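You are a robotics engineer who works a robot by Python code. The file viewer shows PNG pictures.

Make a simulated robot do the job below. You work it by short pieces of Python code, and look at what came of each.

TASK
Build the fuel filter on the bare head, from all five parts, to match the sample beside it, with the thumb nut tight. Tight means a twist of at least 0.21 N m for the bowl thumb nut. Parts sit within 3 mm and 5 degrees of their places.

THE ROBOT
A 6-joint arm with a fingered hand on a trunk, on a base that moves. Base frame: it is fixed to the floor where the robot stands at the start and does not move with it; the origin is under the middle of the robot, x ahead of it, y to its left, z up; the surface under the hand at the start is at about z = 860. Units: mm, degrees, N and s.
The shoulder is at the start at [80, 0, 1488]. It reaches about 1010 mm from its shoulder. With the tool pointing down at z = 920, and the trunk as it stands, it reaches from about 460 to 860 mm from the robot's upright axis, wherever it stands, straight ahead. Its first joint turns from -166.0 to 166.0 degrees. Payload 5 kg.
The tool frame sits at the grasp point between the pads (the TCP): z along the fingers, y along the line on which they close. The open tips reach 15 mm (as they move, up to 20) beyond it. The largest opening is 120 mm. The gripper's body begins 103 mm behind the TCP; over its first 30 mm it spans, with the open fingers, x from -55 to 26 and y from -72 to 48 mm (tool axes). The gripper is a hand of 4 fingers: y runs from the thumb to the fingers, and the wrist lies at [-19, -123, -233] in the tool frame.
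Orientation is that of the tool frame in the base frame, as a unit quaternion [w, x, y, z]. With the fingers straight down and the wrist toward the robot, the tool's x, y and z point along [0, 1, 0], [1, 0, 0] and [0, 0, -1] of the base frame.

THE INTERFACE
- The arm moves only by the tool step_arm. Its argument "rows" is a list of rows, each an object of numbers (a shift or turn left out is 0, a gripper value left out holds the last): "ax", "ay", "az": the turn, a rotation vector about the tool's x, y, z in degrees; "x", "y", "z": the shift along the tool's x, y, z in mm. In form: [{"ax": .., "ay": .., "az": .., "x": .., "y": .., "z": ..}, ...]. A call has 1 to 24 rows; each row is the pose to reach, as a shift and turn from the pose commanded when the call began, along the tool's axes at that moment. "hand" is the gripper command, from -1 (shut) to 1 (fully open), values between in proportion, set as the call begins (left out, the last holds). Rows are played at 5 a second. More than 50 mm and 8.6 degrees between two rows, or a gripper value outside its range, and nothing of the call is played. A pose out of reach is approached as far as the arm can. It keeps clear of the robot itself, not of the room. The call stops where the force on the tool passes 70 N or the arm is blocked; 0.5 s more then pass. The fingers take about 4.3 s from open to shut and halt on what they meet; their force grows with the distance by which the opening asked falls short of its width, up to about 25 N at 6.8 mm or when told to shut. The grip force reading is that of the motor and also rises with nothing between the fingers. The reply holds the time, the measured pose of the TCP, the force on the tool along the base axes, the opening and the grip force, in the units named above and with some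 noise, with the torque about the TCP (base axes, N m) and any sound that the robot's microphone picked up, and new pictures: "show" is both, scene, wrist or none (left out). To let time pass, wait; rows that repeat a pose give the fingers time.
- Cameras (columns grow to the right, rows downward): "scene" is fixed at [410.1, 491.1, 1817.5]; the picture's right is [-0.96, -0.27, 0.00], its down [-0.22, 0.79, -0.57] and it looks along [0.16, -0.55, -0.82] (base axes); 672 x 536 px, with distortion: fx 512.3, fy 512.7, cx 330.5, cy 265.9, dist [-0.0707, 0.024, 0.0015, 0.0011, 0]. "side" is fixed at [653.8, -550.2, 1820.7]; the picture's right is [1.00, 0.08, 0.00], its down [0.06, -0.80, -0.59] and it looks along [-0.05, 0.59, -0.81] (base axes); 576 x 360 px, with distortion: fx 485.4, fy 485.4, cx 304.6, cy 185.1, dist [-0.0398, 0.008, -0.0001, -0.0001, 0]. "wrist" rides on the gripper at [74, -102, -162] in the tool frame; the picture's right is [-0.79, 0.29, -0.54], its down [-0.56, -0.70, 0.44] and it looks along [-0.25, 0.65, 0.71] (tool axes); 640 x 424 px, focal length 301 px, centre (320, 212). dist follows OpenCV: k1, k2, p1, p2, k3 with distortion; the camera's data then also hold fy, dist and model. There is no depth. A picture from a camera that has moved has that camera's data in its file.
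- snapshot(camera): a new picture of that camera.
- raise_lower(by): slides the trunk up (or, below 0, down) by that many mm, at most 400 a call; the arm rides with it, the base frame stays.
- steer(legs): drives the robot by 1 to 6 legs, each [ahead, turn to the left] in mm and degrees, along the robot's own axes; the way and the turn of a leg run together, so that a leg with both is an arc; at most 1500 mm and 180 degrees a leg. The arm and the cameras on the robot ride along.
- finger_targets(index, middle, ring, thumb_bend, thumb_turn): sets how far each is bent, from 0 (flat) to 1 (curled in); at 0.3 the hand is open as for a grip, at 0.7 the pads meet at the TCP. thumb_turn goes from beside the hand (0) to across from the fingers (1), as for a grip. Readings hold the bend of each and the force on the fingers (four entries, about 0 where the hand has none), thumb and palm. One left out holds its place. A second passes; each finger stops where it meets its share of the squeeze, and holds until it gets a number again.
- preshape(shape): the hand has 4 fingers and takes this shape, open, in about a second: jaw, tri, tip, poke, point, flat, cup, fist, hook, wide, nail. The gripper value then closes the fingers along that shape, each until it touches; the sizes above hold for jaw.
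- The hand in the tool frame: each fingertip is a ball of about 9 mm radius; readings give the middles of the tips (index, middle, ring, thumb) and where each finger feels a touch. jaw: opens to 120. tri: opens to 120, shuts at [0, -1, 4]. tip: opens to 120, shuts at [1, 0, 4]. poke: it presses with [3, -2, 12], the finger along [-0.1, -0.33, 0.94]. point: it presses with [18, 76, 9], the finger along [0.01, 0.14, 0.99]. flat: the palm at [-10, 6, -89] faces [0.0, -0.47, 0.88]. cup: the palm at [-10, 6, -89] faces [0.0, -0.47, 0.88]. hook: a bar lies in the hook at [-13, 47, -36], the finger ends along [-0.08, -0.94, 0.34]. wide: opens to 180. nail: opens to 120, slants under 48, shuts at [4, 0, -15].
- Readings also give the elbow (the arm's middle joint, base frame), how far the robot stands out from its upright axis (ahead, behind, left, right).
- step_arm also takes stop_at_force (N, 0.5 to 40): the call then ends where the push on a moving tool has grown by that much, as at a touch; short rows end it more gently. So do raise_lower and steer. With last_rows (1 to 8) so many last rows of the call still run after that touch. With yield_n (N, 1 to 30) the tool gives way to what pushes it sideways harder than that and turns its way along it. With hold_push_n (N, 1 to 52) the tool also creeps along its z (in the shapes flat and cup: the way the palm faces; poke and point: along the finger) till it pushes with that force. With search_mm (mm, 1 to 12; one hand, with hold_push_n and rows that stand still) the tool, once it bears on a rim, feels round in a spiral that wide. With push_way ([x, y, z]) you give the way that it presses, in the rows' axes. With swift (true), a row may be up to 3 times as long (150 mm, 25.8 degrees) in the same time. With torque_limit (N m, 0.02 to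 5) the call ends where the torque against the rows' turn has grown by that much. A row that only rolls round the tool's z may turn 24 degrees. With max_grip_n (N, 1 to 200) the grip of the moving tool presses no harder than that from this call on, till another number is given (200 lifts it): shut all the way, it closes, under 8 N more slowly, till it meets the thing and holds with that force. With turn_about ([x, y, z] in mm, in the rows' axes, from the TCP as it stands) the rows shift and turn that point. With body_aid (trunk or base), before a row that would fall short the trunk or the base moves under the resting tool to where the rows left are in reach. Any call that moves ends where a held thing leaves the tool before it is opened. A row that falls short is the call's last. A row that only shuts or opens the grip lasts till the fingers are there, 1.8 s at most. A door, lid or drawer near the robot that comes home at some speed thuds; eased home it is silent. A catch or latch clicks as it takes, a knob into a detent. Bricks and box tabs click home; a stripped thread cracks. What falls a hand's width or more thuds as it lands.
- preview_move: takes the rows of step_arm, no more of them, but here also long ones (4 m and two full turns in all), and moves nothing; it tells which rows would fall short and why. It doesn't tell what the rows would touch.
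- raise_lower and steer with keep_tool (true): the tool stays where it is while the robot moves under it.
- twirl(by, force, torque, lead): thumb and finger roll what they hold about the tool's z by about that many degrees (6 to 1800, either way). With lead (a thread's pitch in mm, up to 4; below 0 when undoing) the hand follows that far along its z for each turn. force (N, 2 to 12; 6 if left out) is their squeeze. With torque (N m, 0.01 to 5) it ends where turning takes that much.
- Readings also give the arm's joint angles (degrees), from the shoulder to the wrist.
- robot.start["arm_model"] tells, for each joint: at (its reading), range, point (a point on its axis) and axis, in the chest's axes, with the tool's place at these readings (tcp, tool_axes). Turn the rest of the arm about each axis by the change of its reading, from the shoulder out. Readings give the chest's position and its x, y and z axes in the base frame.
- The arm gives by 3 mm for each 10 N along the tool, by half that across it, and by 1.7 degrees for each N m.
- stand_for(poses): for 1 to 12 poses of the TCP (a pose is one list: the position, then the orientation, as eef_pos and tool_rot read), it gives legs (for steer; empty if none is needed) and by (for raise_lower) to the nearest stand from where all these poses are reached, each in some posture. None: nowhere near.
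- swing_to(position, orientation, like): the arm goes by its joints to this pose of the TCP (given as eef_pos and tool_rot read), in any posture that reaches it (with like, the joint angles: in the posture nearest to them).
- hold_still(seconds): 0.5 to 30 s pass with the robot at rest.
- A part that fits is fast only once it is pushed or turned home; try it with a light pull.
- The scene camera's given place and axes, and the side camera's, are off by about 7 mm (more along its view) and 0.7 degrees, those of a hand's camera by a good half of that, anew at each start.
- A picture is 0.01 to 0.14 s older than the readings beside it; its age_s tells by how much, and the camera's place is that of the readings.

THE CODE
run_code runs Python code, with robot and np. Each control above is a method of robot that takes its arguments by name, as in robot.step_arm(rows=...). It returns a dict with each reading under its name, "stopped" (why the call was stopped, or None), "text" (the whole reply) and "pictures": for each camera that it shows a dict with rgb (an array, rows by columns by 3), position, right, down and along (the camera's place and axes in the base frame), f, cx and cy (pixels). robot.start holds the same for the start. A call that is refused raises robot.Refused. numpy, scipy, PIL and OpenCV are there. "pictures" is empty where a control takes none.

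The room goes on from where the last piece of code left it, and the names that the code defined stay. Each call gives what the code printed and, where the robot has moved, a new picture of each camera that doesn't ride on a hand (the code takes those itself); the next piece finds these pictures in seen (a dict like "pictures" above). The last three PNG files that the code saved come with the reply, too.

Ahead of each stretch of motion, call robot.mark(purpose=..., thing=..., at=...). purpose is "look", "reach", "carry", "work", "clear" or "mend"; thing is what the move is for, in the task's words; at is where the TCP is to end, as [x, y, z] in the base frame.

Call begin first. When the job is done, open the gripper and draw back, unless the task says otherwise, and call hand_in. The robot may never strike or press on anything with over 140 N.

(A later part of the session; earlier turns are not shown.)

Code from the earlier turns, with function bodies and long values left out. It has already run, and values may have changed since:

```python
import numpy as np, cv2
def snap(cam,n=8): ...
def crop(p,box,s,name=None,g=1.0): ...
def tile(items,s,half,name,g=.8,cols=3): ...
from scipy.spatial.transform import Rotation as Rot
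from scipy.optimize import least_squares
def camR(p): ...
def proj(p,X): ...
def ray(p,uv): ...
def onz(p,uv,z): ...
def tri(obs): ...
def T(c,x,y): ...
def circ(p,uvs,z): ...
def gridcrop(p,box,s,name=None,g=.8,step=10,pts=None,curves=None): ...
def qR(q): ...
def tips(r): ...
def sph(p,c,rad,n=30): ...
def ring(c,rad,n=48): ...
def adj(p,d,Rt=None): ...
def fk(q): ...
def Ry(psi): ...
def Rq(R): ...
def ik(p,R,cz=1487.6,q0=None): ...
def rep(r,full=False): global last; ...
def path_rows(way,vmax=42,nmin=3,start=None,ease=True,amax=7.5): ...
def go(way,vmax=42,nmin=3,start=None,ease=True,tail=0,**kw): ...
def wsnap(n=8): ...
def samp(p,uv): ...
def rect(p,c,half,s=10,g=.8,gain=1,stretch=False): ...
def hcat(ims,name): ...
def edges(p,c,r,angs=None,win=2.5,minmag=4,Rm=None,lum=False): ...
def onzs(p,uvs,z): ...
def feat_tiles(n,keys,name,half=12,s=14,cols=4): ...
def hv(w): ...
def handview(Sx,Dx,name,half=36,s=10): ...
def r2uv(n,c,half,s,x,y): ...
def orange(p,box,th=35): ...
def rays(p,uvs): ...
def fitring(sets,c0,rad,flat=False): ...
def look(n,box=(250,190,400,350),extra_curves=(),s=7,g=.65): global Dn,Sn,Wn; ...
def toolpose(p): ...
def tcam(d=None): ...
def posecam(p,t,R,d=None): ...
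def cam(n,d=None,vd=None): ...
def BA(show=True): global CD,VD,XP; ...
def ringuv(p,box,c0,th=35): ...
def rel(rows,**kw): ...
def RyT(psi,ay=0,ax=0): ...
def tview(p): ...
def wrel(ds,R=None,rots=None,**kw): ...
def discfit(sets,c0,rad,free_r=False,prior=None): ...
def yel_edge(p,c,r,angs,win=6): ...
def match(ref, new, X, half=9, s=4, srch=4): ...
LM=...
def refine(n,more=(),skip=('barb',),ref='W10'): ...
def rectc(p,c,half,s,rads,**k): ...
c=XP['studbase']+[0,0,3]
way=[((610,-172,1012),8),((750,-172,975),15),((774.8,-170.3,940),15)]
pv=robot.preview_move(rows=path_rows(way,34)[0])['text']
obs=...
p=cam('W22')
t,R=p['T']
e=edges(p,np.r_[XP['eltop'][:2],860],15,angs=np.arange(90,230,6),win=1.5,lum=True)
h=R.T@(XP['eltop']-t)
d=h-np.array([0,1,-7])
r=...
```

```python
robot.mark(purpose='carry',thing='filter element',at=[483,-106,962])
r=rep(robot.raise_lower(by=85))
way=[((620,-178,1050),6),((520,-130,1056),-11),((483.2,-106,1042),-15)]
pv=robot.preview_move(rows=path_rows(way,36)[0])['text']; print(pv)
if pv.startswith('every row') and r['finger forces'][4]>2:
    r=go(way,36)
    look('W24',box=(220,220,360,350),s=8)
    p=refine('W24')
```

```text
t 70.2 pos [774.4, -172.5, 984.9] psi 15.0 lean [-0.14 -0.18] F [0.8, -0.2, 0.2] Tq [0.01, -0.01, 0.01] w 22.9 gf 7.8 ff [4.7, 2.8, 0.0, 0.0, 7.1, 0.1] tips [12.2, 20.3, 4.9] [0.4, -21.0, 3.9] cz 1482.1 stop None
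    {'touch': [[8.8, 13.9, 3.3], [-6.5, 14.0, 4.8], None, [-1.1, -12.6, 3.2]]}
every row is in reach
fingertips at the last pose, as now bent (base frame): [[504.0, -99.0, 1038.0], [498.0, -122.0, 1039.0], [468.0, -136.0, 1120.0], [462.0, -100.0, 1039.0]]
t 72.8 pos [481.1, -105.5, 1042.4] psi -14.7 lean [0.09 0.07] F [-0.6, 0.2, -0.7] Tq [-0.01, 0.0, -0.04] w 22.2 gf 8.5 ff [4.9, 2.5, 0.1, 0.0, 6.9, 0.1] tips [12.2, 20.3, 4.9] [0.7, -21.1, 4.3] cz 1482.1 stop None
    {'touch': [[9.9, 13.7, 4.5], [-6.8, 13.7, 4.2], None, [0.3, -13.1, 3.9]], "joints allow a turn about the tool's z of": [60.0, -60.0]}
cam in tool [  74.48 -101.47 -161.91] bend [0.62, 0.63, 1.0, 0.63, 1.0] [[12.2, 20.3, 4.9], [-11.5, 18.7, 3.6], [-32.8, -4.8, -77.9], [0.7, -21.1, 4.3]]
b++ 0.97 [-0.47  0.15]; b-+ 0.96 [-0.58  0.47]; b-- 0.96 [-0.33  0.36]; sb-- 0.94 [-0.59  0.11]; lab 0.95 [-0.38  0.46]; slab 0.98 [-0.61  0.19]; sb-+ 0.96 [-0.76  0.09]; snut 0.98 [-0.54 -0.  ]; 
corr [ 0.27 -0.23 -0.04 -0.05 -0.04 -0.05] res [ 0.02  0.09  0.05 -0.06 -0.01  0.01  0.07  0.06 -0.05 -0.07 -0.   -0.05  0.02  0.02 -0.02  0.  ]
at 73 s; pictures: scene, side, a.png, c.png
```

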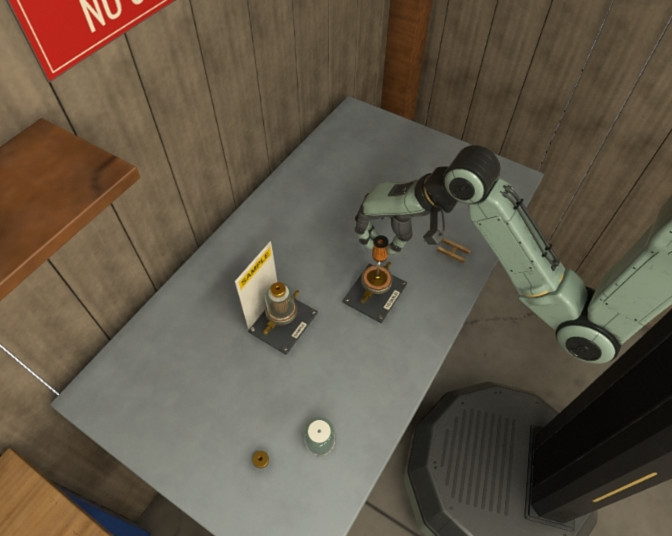

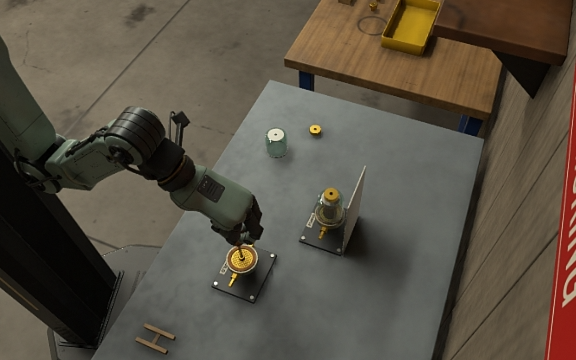

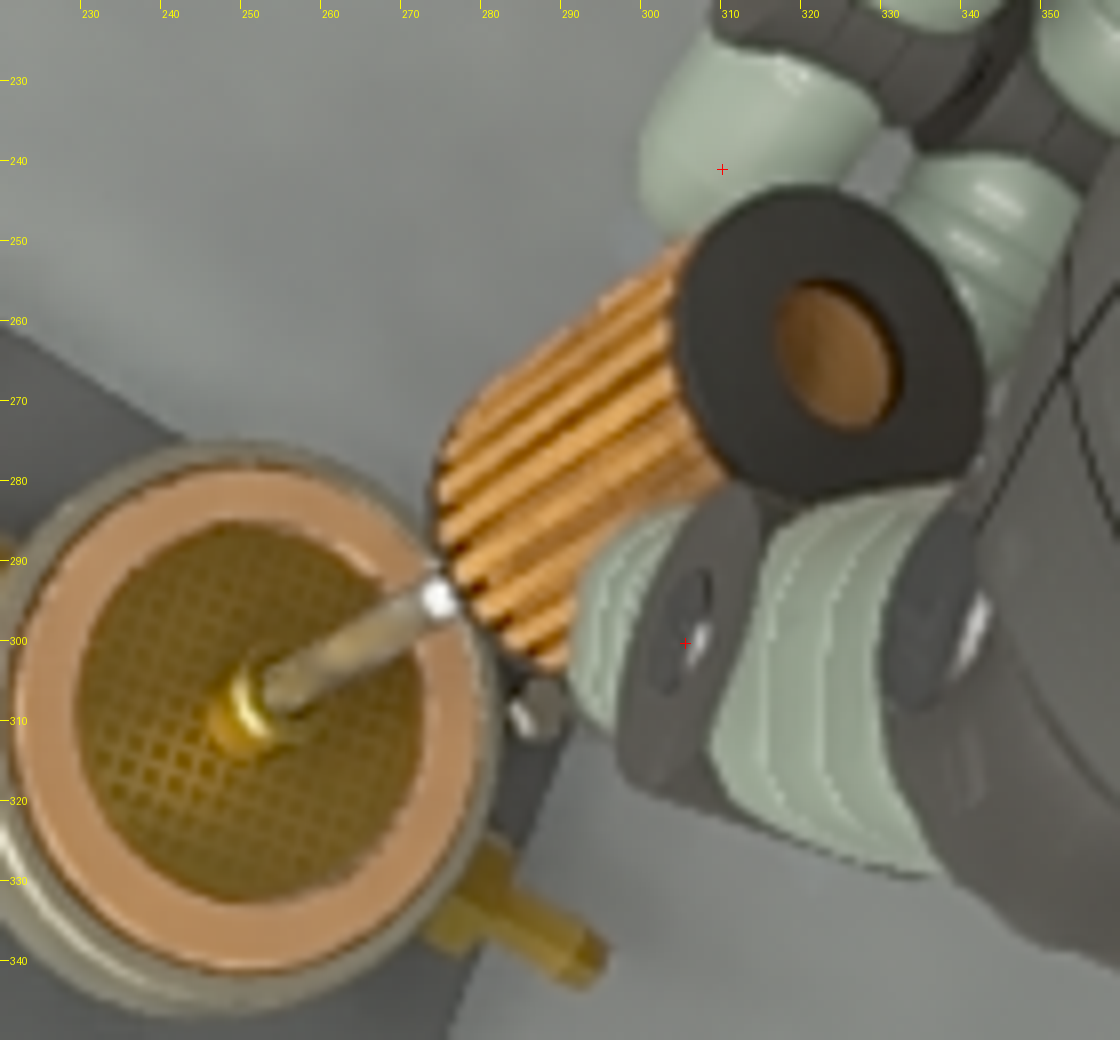

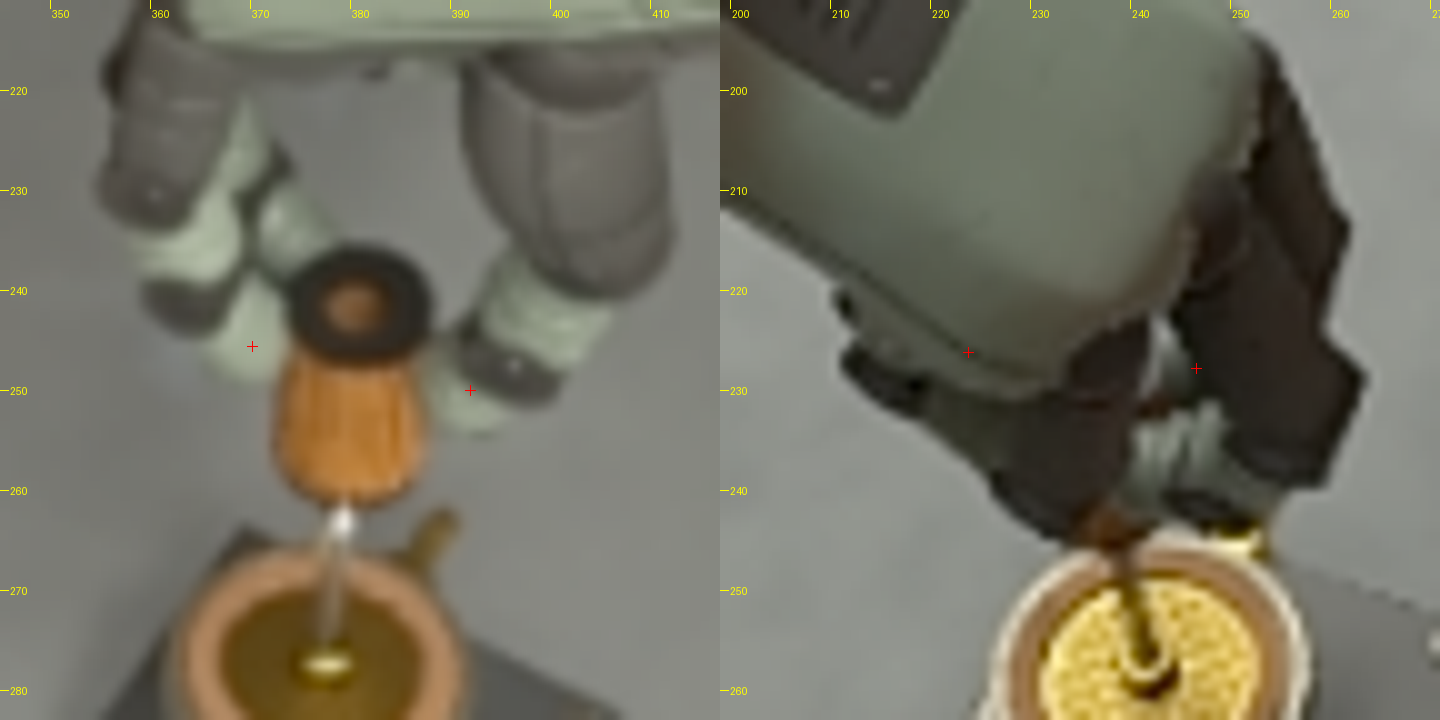

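```python
def setLM():
    p10=cam('W10'); LM.update({'b++':XP['b++'],'b-+':XP['b-+'],'b--':XP['b--'],'sb--':XP['sb--'],'lab':onz(p10,(226,361),868.5),'slab':onz(p10,(154.5,173.5),868.5),'sb-+':onz(p10,(111,145.5),XP['sb--'][2]),'snut':XP['samplenut']})
setLM(); p=refine('W24'); t,R=p['T']
def circr(p,uvs,z,rad,c0):
    Q=onzs(p,uvs,z)[:,:2]; return least_squares(lambda a:np.linalg.norm(Q-a,axis=1)-rad,c0[:2],loss='soft_l1',f_scale=.3).x
q=tview(Wn)
et=np.r_[circr(q,edges(q,[0,1,-6.3],15.2,angs=np.arange(-50,200,6),lum=True),-6.3,15.2,[0,1]),-6.3]
eb=np.r_[circr(q,edges(q,[0,1,41.1],14.6,angs=np.arange(-80,20,5),win=2,lum=True),41.1,14.55,[0,1]),41.1]
print('tool',et,eb,'world',t+R@et,t+R@eb,'stud',XP['studtop'])
print('tri top',tri([(p,proj(q,et)[0]),(cam(Sn),(380.8,241.6))]))
print('hub seen',onz(p,(255.5,306.4),931))
d=XP['studtop']-(t+R@eb); dz=(t+R@eb)[2]-935; print(d,dz)
zs=[3,7,11,14,17,21,26,31,36,41,46,51,56,61,dz-1.5,dz]
r=wrel([(d[0]*min(1,z/7),d[1]*min(1,z/7),-z) for z in zs],R,stop_at_force=2.5)
look('W25',box=(230,220,360,350),s=8)
p=refine('W25'); t,R=p['T']; print('world',t+R@et,t+R@eb)
hcat([rectc(p,np.r_[XP['studtop'][:2],923],36,10,[21.7,29]),rectc(p,np.r_[XP['studtop'][:2],(t+R@et)[2]],18,20,[15.2,6])],'b.png')
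```

```text
b++ 0.97 [-0.46  0.16]; b-+ 0.96 [-0.56  0.47]; b-- 0.96 [-0.33  0.36]; sb-- 0.94 [-0.6   0.12]; lab 0.95 [-0.38  0.46]; slab 0.98 [-0.61  0.2 ]; sb-+ 0.96 [-0.74  0.11]; snut 0.98 [-0.54  0.01]; 
corr [ 0.27 -0.22 -0.03 -0.04 -0.04 -0.05] res [ 0.02  0.08  0.04 -0.06 -0.01  0.    0.08  0.05 -0.04 -0.06 -0.   -0.04  0.01  0.01 -0.02  0.  ]
tool [ 0.76  2.34 -6.3 ] [-0.41  1.11 41.1 ] world [ 484.04 -105.41 1048.62] [ 482.6  -106.21 1001.22] stud [ 483.29 -105.72  986.55]
tri top (array([ 485.38, -107.03, 1046.41]), [array([-0.05,  0.16, -0.13]), array([ 0.05, -0.16,  0.13])])
hub seen [ 482.98 -105.69  931.  ]
[  0.69   0.49 -14.67] 66.22266156580224
t 76.4 pos [482.8, -103.0, 975.9] psi -14.6 lean [-0.05  0.25] F [0.4, -0.6, 0.4] Tq [0.02, 0.02, 0.01] w 22.9 gf 7.9 ff [4.7, 3.3, 0.1, 0.1, 6.8, 0.1] tips [11.3, 20.4, 4.0] [-0.4, -20.9, 3.0] cz 1482.1 stop None
    {'touch': [[8.0, 14.2, 3.7], [-8.6, 14.6, 4.6], None, [-0.8, -13.0, 3.9]], "joints allow a turn about the tool's z of": [70.0, -80.0]}
cam in tool [  72.28 -100.87 -162.61] bend [0.63, 0.63, 1.0, 0.63, 1.0] [[11.3, 20.4, 4.0], [-11.5, 18.7, 3.6], [-32.8, -4.8, -77.9], [-0.4, -20.9, 3.0]]
b++ 0.94 [-1.01 -0.36]; b-+ 0.95 [-1.32 -0.25]; b-- 0.94 [-1.07 -0.46]; sb-- 0.93 [-1.12 -0.29]; lab 0.96 [-1.04 -0.39]; slab 0.98 [-1.18 -0.49]; sb-+ 0.96 [-1.21 -0.46]; 
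corr [-0.15 -0.84  0.26 -0.05  0.   -0.05] res [ 0.    0.02  0.12 -0.07  0.04  0.1   0.09 -0.09 -0.05  0.06  0.05  0.07 -0.06 -0.02]
world [ 485.38 -104.48  982.72] [ 483.79 -105.18  935.32]
at 76 s; pictures: scene, side, a.png, c.png, b.png
```

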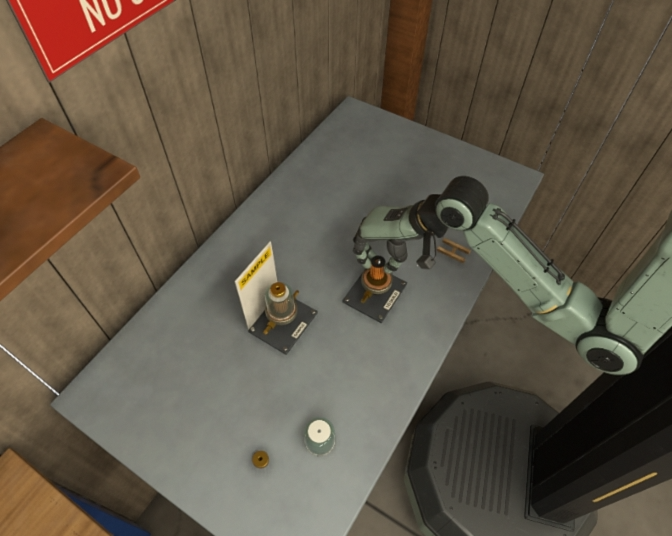

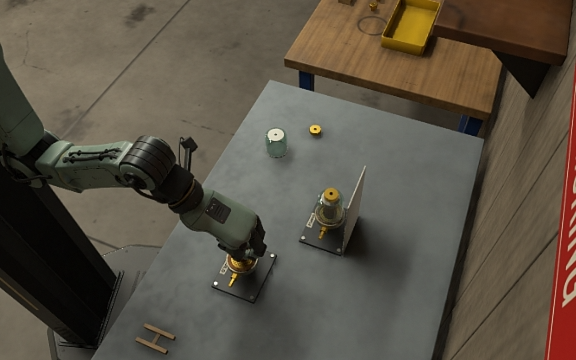

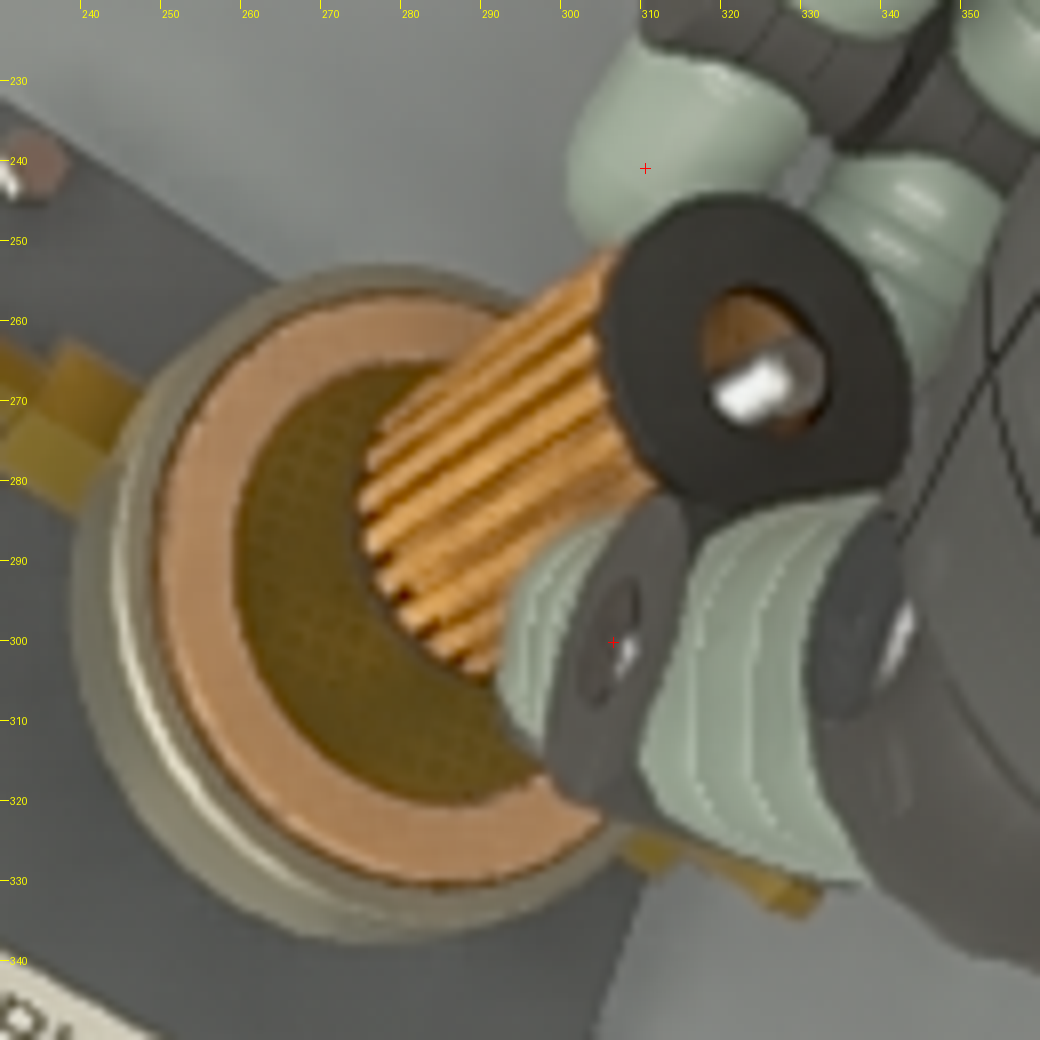

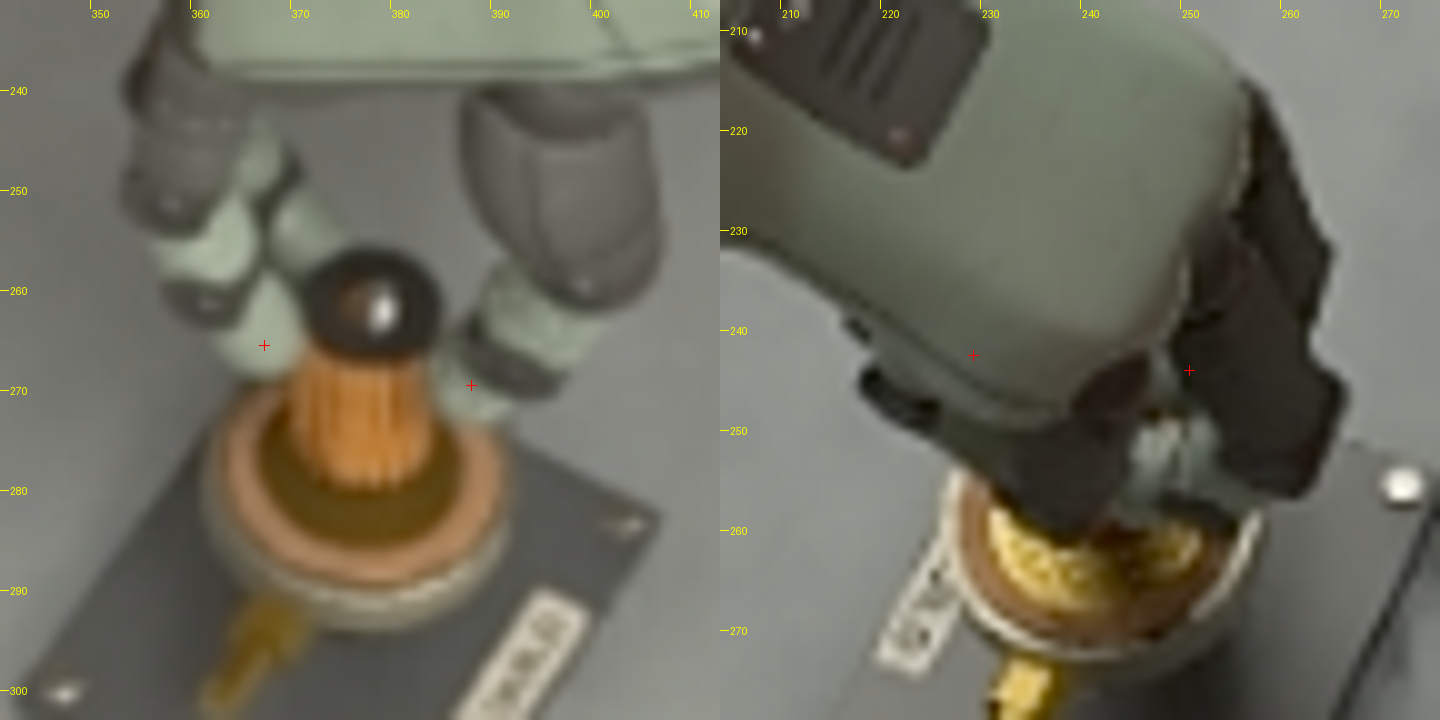

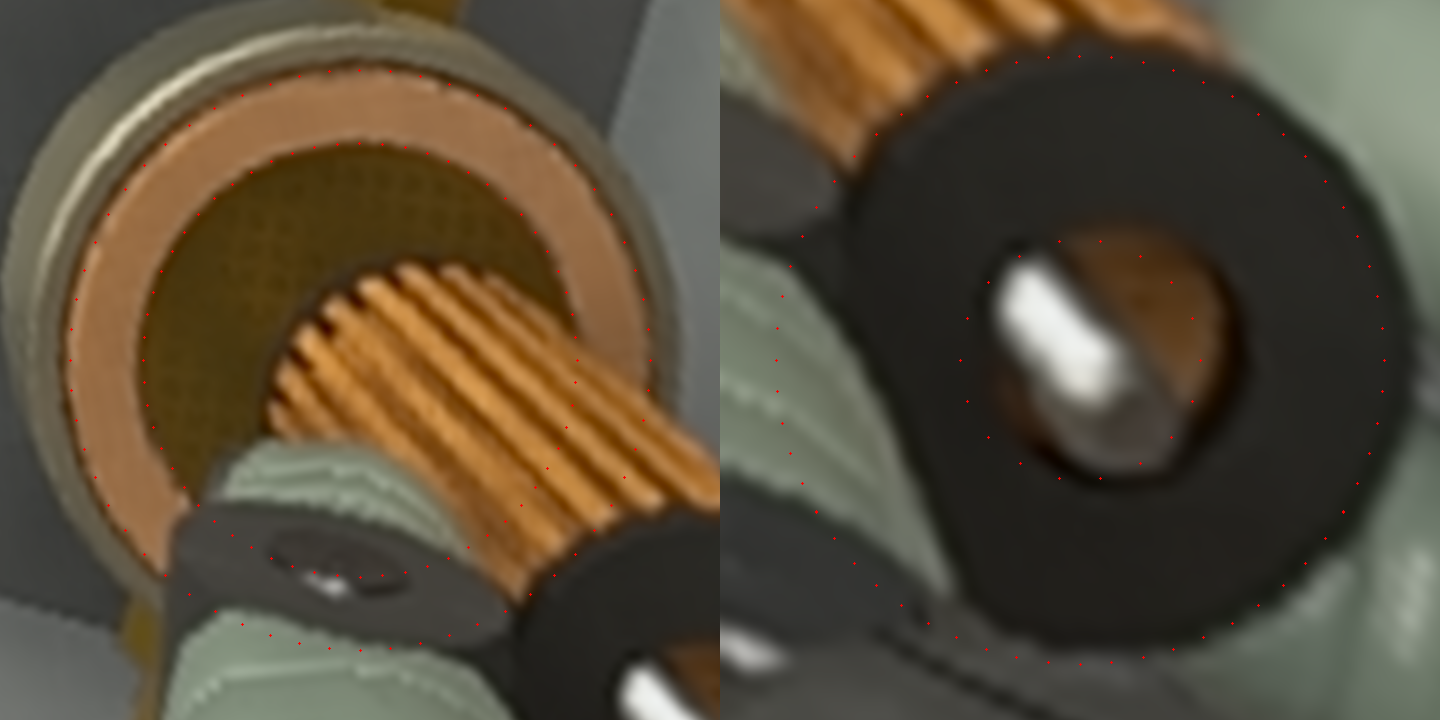

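```python
q=tview(Wn)
et=np.r_[circr(q,edges(q,et,15.2,angs=np.arange(-50,200,6),lum=True),-6.0,15.2,[0,1]),-6.0]
eb=np.r_[circr(q,edges(q,eb,14.6,angs=np.arange(-80,20,5),win=1.2),41.4,14.5,[0,1]),41.4]
print(et,eb,t+R@et,t+R@eb)
hub=np.array([483.05,-105.7,931])
eb=np.array([-.8,1.0,41.3])
ax_=R@(et-eb); ax_/=np.linalg.norm(ax_); w=np.cross(ax_,[0,0,1.])*.9; wt=np.degrees(R.T@w); print('turn',wt)
d=hub-(t+Rot.from_rotvec(w).as_matrix()@R@eb); print(d)
zs=[1,2.5,3.5,4.5,5.5,7,9,11,12.8,13.8,14.6,15.4,16.2,17]
r=wrel([(d[0],d[1],-z) for z in zs],R,[wt]*len(zs),stop_at_force=3)
look('W26',box=(230,220,360,350),s=8)
p=refine('W26'); t,R=p['T']; print('world',t+R@et,t+R@eb)
```

```text
[-0.14  2.38 -6.  ] [-0.82  1.49 41.4 ] [ 485.19 -105.37  982.42] [ 484.06 -105.67  935.02]
turn [-1.64  0.62 -0.  ]
[-1.8  -0.3  -4.16]
t 79.7 pos [480.9, -104.9, 961.2] psi -14.7 lean [1.83 0.25] F [0.2, 0.2, 1.4] Tq [0.01, 0.0, -0.02] w 21.9 gf 7.7 ff [5.3, 3.4, 0.1, 0.0, 7.2, 0.0] tips [11.3, 20.4, 4.0] [0.0, -20.1, 4.1] cz 1482.1 stop stopped in row 14: the force on the tool changed by as much as was asked; the commanded pose now lies on the row's line, as far along as the tool got
    {'touch': [[8.0, 13.9, 4.5], [-8.2, 14.0, 3.5], None, [-1.1, -13.4, 3.8]], "joints allow a turn about the tool's z of": [80.0, -80.0], 'stopped in row 14': "the force on the tool changed by as much as was asked; the commanded pose now lies on the row's line, as far along as the tool got"}
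cam in tool [  74.54 -100.53 -163.15] bend [0.63, 0.63, 1.0, 0.63, 1.0] [[11.3, 20.4, 4.0], [-11.5, 18.7, 3.6], [-32.8, -4.8, -77.9], [0.0, -20.1, 4.1]]
b++ 0.92 [-0.17  0.44]; b-+ 0.92 [-0.29  0.46]; b-- 0.92 [-0.37  0.05]; sb-- 0.91 [-0.15  0.7 ]; lab 0.96 [-0.12  0.22]; slab 0.98 [0.06 0.47]; sb-+ 0.95 [0.36 0.74]; 
corr [ 0.06  0.02  0.6   0.03 -0.03  0.04] res [ 0.02 -0.04  0.16 -0.17  0.07  0.19  0.1  -0.19 -0.11  0.04 -0.01  0.12 -0.17 -0.03]
world [ 483.66 -105.58  968.39] [ 483.63 -105.7   921.07]
at 80 s; pictures: scene, side, a.png, c.png
```

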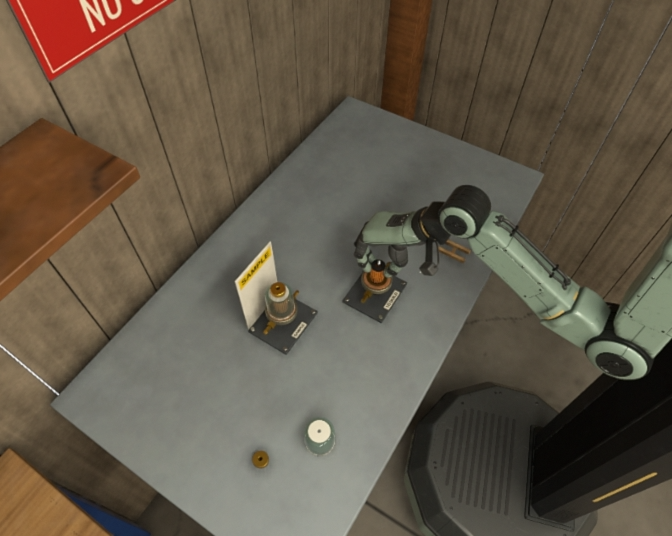

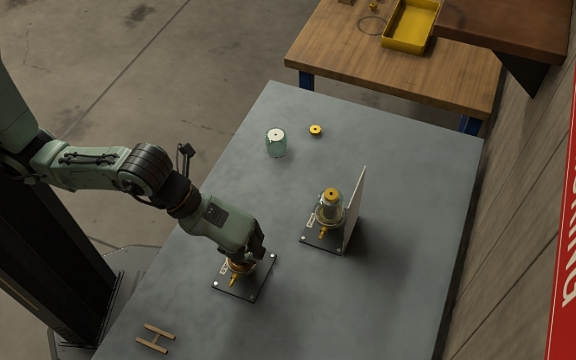

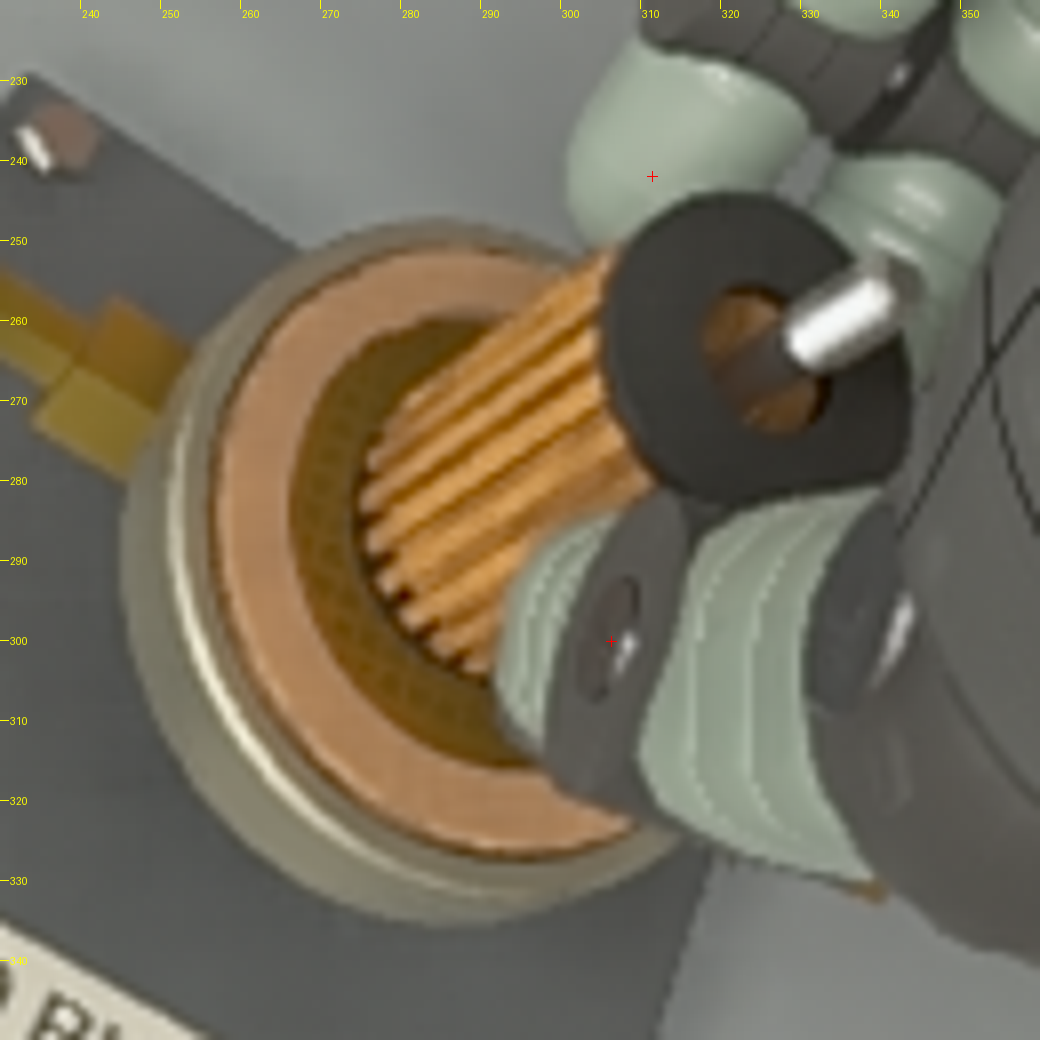

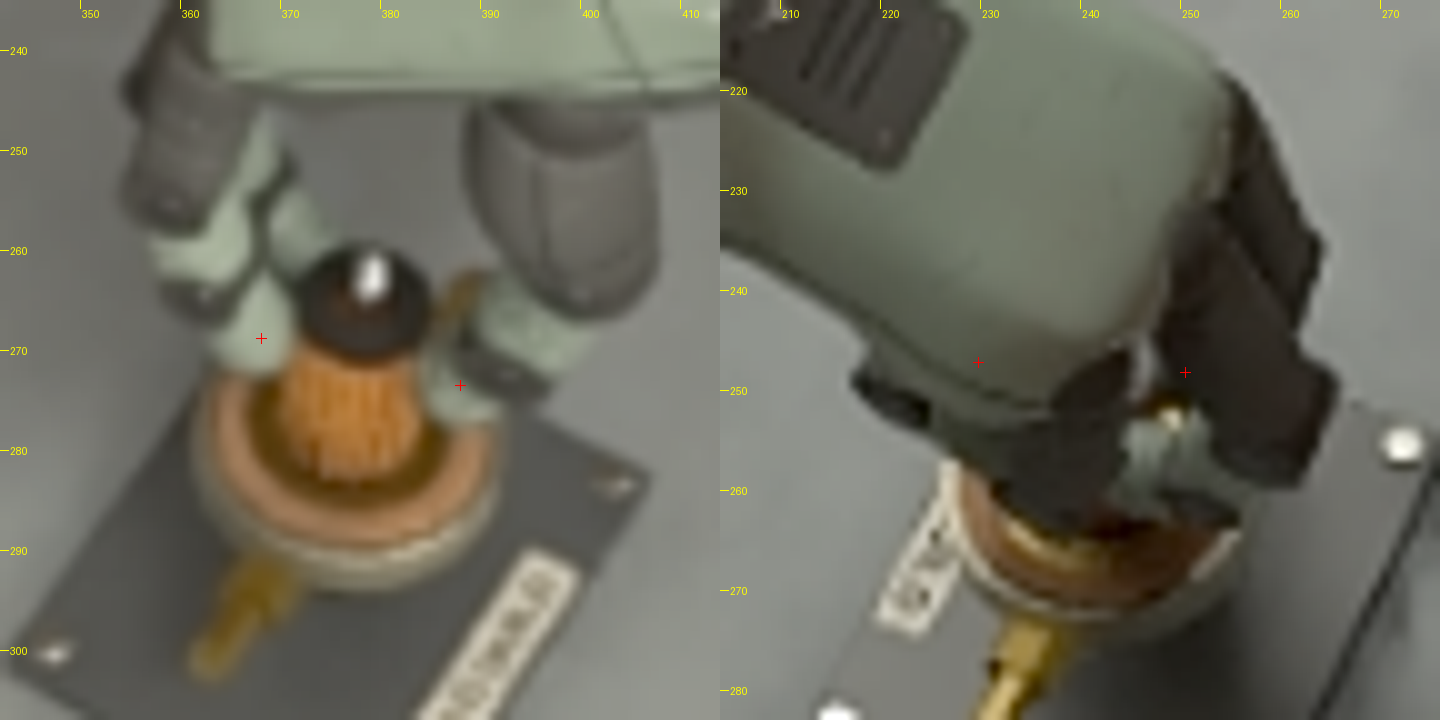

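```python
robot.mark(purpose='clear',thing='filter element',at=[481,-105,1020])
r=rel([(0,0,0)],hand=hv(40))
robot.mark(purpose='reach',thing='glass bowl',at=[510,239,900])
way=[((481,-105,995),RyT(-15,0,-1)),((482,-98,1024),-15),((495,80,1020),-6),((508,225,985),0),((510,239.3,955),0)]
pv=robot.preview_move(rows=path_rows(way,38)[0])['text']; print(pv); print(path_rows(way,38)[1][:5,:3])
if pv.startswith('every row') and max(r['finger forces'])<1:
    r=go(way,38,hand=hv(78))
    look('W27',box=(200,190,380,370),s=6,extra_curves=[ring(XP['bowltop'],20),ring(np.r_[XP['bowltop'][:2],860],28)])
    c=np.r_[XP['studtop'][:2],968.4]
    hcat([rectc(cam(Sn),c,50,7,[15.2]),rectc(cam(Dn),c,50,7,[15.2])],'b.png')
```

```text
t 81.1 pos [481.8, -104.3, 961.9] psi -14.7 lean [1.83 0.25] F [0.3, -1.0, -0.2] Tq [-0.03, -0.01, 0.0] w 39.3 gf 0.1 ff [0.0, 0.1, 0.0, 0.0, 0.1, 0.1] tips [10.6, 29.1, 5.4] [0.0, -31.4, 2.9] cz 1482.1 stop None
    {'mean force': [0.26, -0.24, 0.75], "joints allow a turn about the tool's z of": [80.0, -80.0]}
every row is in reach
fingertips at the last pose, as now bent (base frame): [[539.0, 249.0, 950.0], [539.0, 226.0, 950.0], [502.0, 206.0, 1021.0], [479.0, 239.0, 951.0]]
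[[ 481.21 -104.89  977.  ]
 [ 481.13 -104.15 1005.31]
 [ 483.63  -80.47 1023.86]
 [ 486.36  -42.77 1023.29]
 [ 488.91   -5.05 1022.55]]
t 84.1 pos [511.3, 239.1, 954.5] psi -0.2 lean [ 0.08 -0.08] F [0.0, -0.6, -0.5] Tq [-0.01, 0.01, 0.0] w 78.9 gf 0.1 ff [0.0, 0.1, 0.0, 0.0, 0.0, 0.0] tips [10.8, 48.0, 5.4] [0.2, -49.1, 3.7] cz 1482.1 stop None
    {"joints allow a turn about the tool's z of": [60.0, -120.0]}
cam in tool [  73.98 -103.68 -162.45] bend [0.44, 0.44, 0.95, 0.44, 0.99] [[10.8, 48.0, 5.4], [-12.0, 48.0, 4.9], [-33.2, -8.6, -65.2], [0.2, -49.1, 3.7]]
at 84 s; pictures: scene, side, a.png, c.png, b.png
```

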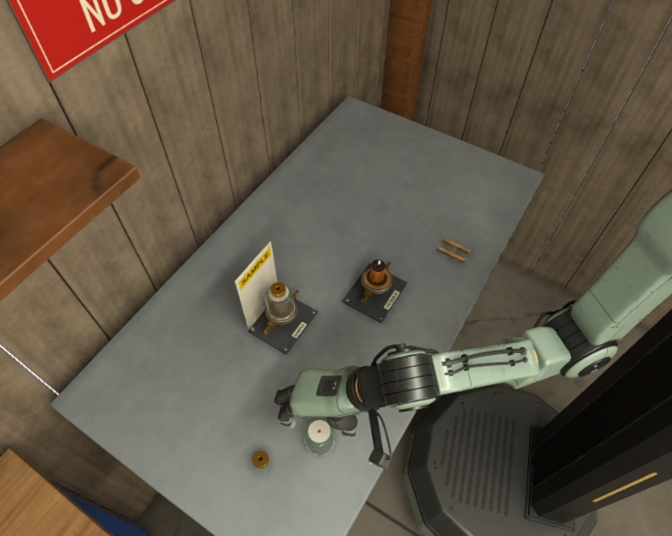

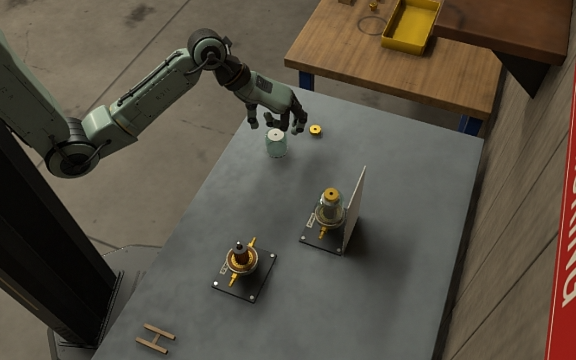

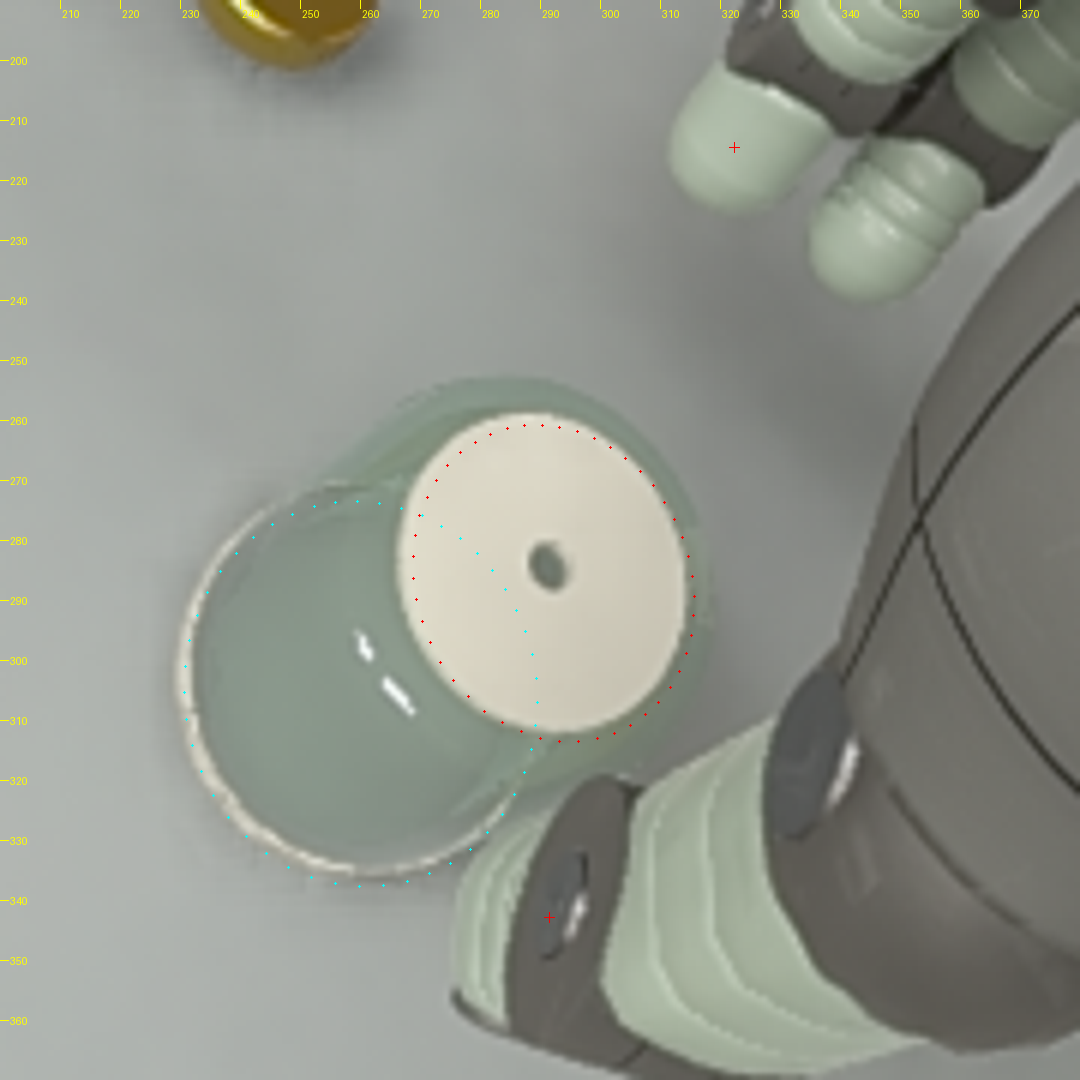

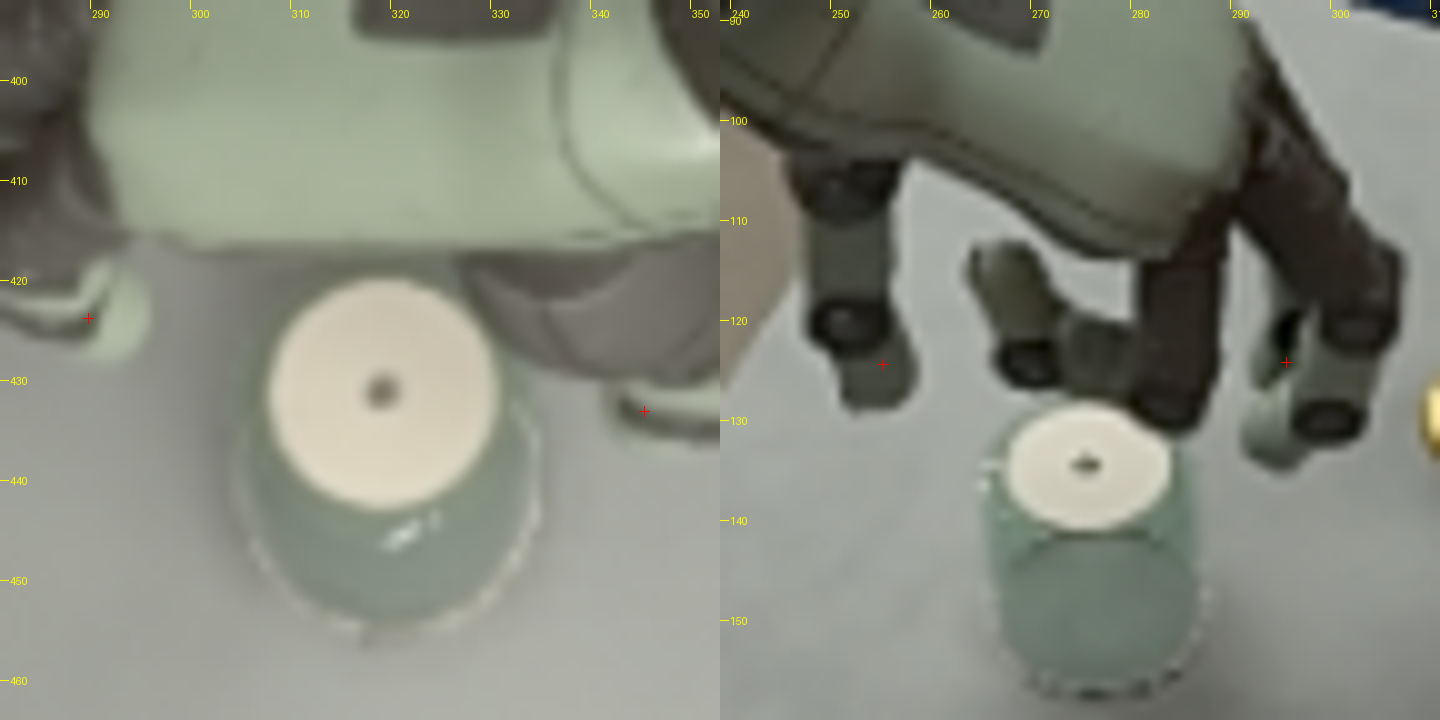

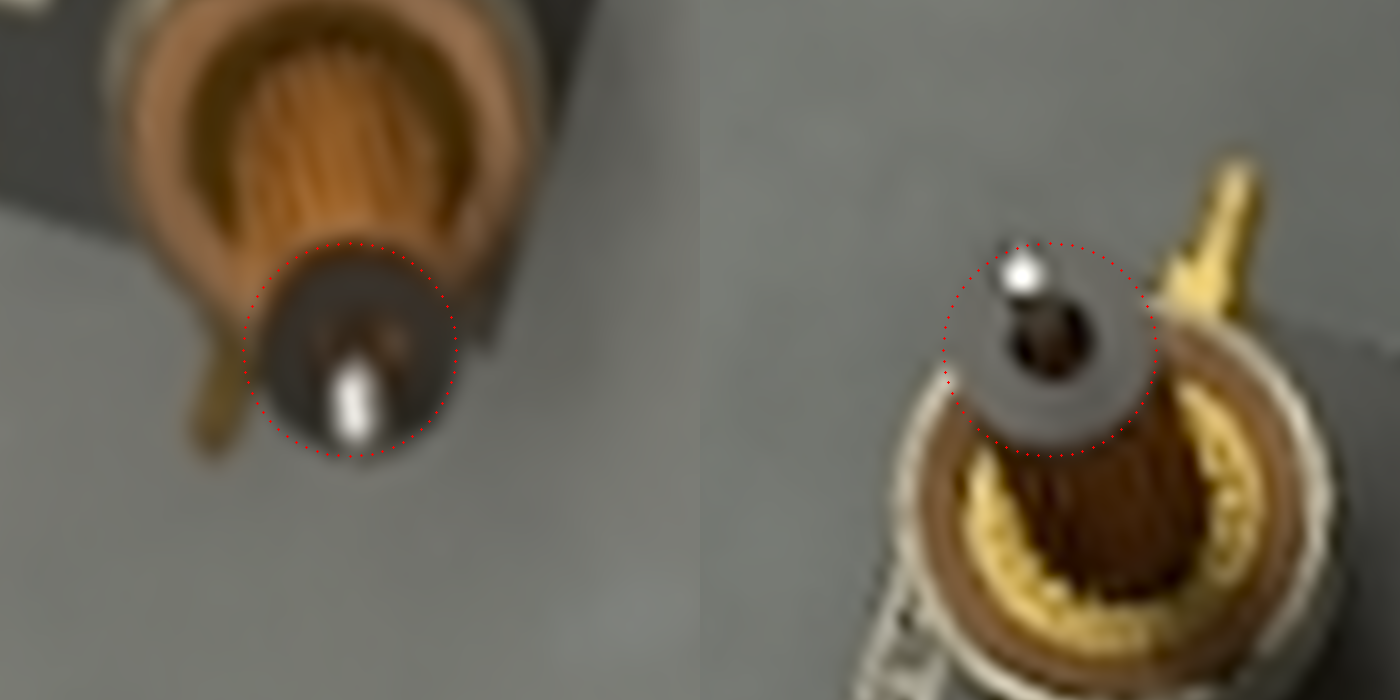

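```python
p=cam('W27'); c=onz(p,(291.3,284.3),XP['bowltop'][2]); cc=circ(p,edges(p,c,20.3,lum=True),c[2]); print(c,cc)
obs+=[('W27','bowltop',tuple(proj(p,[cc[0],cc[1],c[2]])[0]),.25)]
gridcrop(Wn,(220,155,280,210),16,'a.png',.6,pts=proj(p,XP['nuttop']))
BA(['bowltop','nuttop','studtop'])
p=cam('W27'); t,R=p['T']; print(R.T@(XP['bowltop']-t))
hcat([rectc(p,XP['bowltop'],36,10,[20.3,3]),rectc(p,np.r_[XP['bowltop'][:2],860],36,10,[28])],'b.png')
```

```text
[510.59 241.38 918.82] [510.48 241.24  20.27]
[[ 0.41 11.7  13.84 -0.11 -0.3  -0.05]
 [ 2.15  1.15 -0.08 -0.62  0.22  0.44]
 [-0.86 -2.7  -0.21 -0.17  0.14  0.29]] sd [0.66 0.71 0.87 0.13 0.1  0.09]
bowltop [510.37 240.59 918.48] [0.84 0.79 1.38]
nuttop [603.68 305.43 875.56] [0.97 0.98 1.82]
studtop [ 483.07 -105.49  986.76] [0.7  0.74 1.15]
rms 0.5086621233671543 [('D', 'studtop', array([ 0.3, -1.5])), ('S', 'b++', array([-0.2, -0.8]))]
[ 1.89 -0.19 36.27]
at 84 s; pictures: a.png, b.png
```

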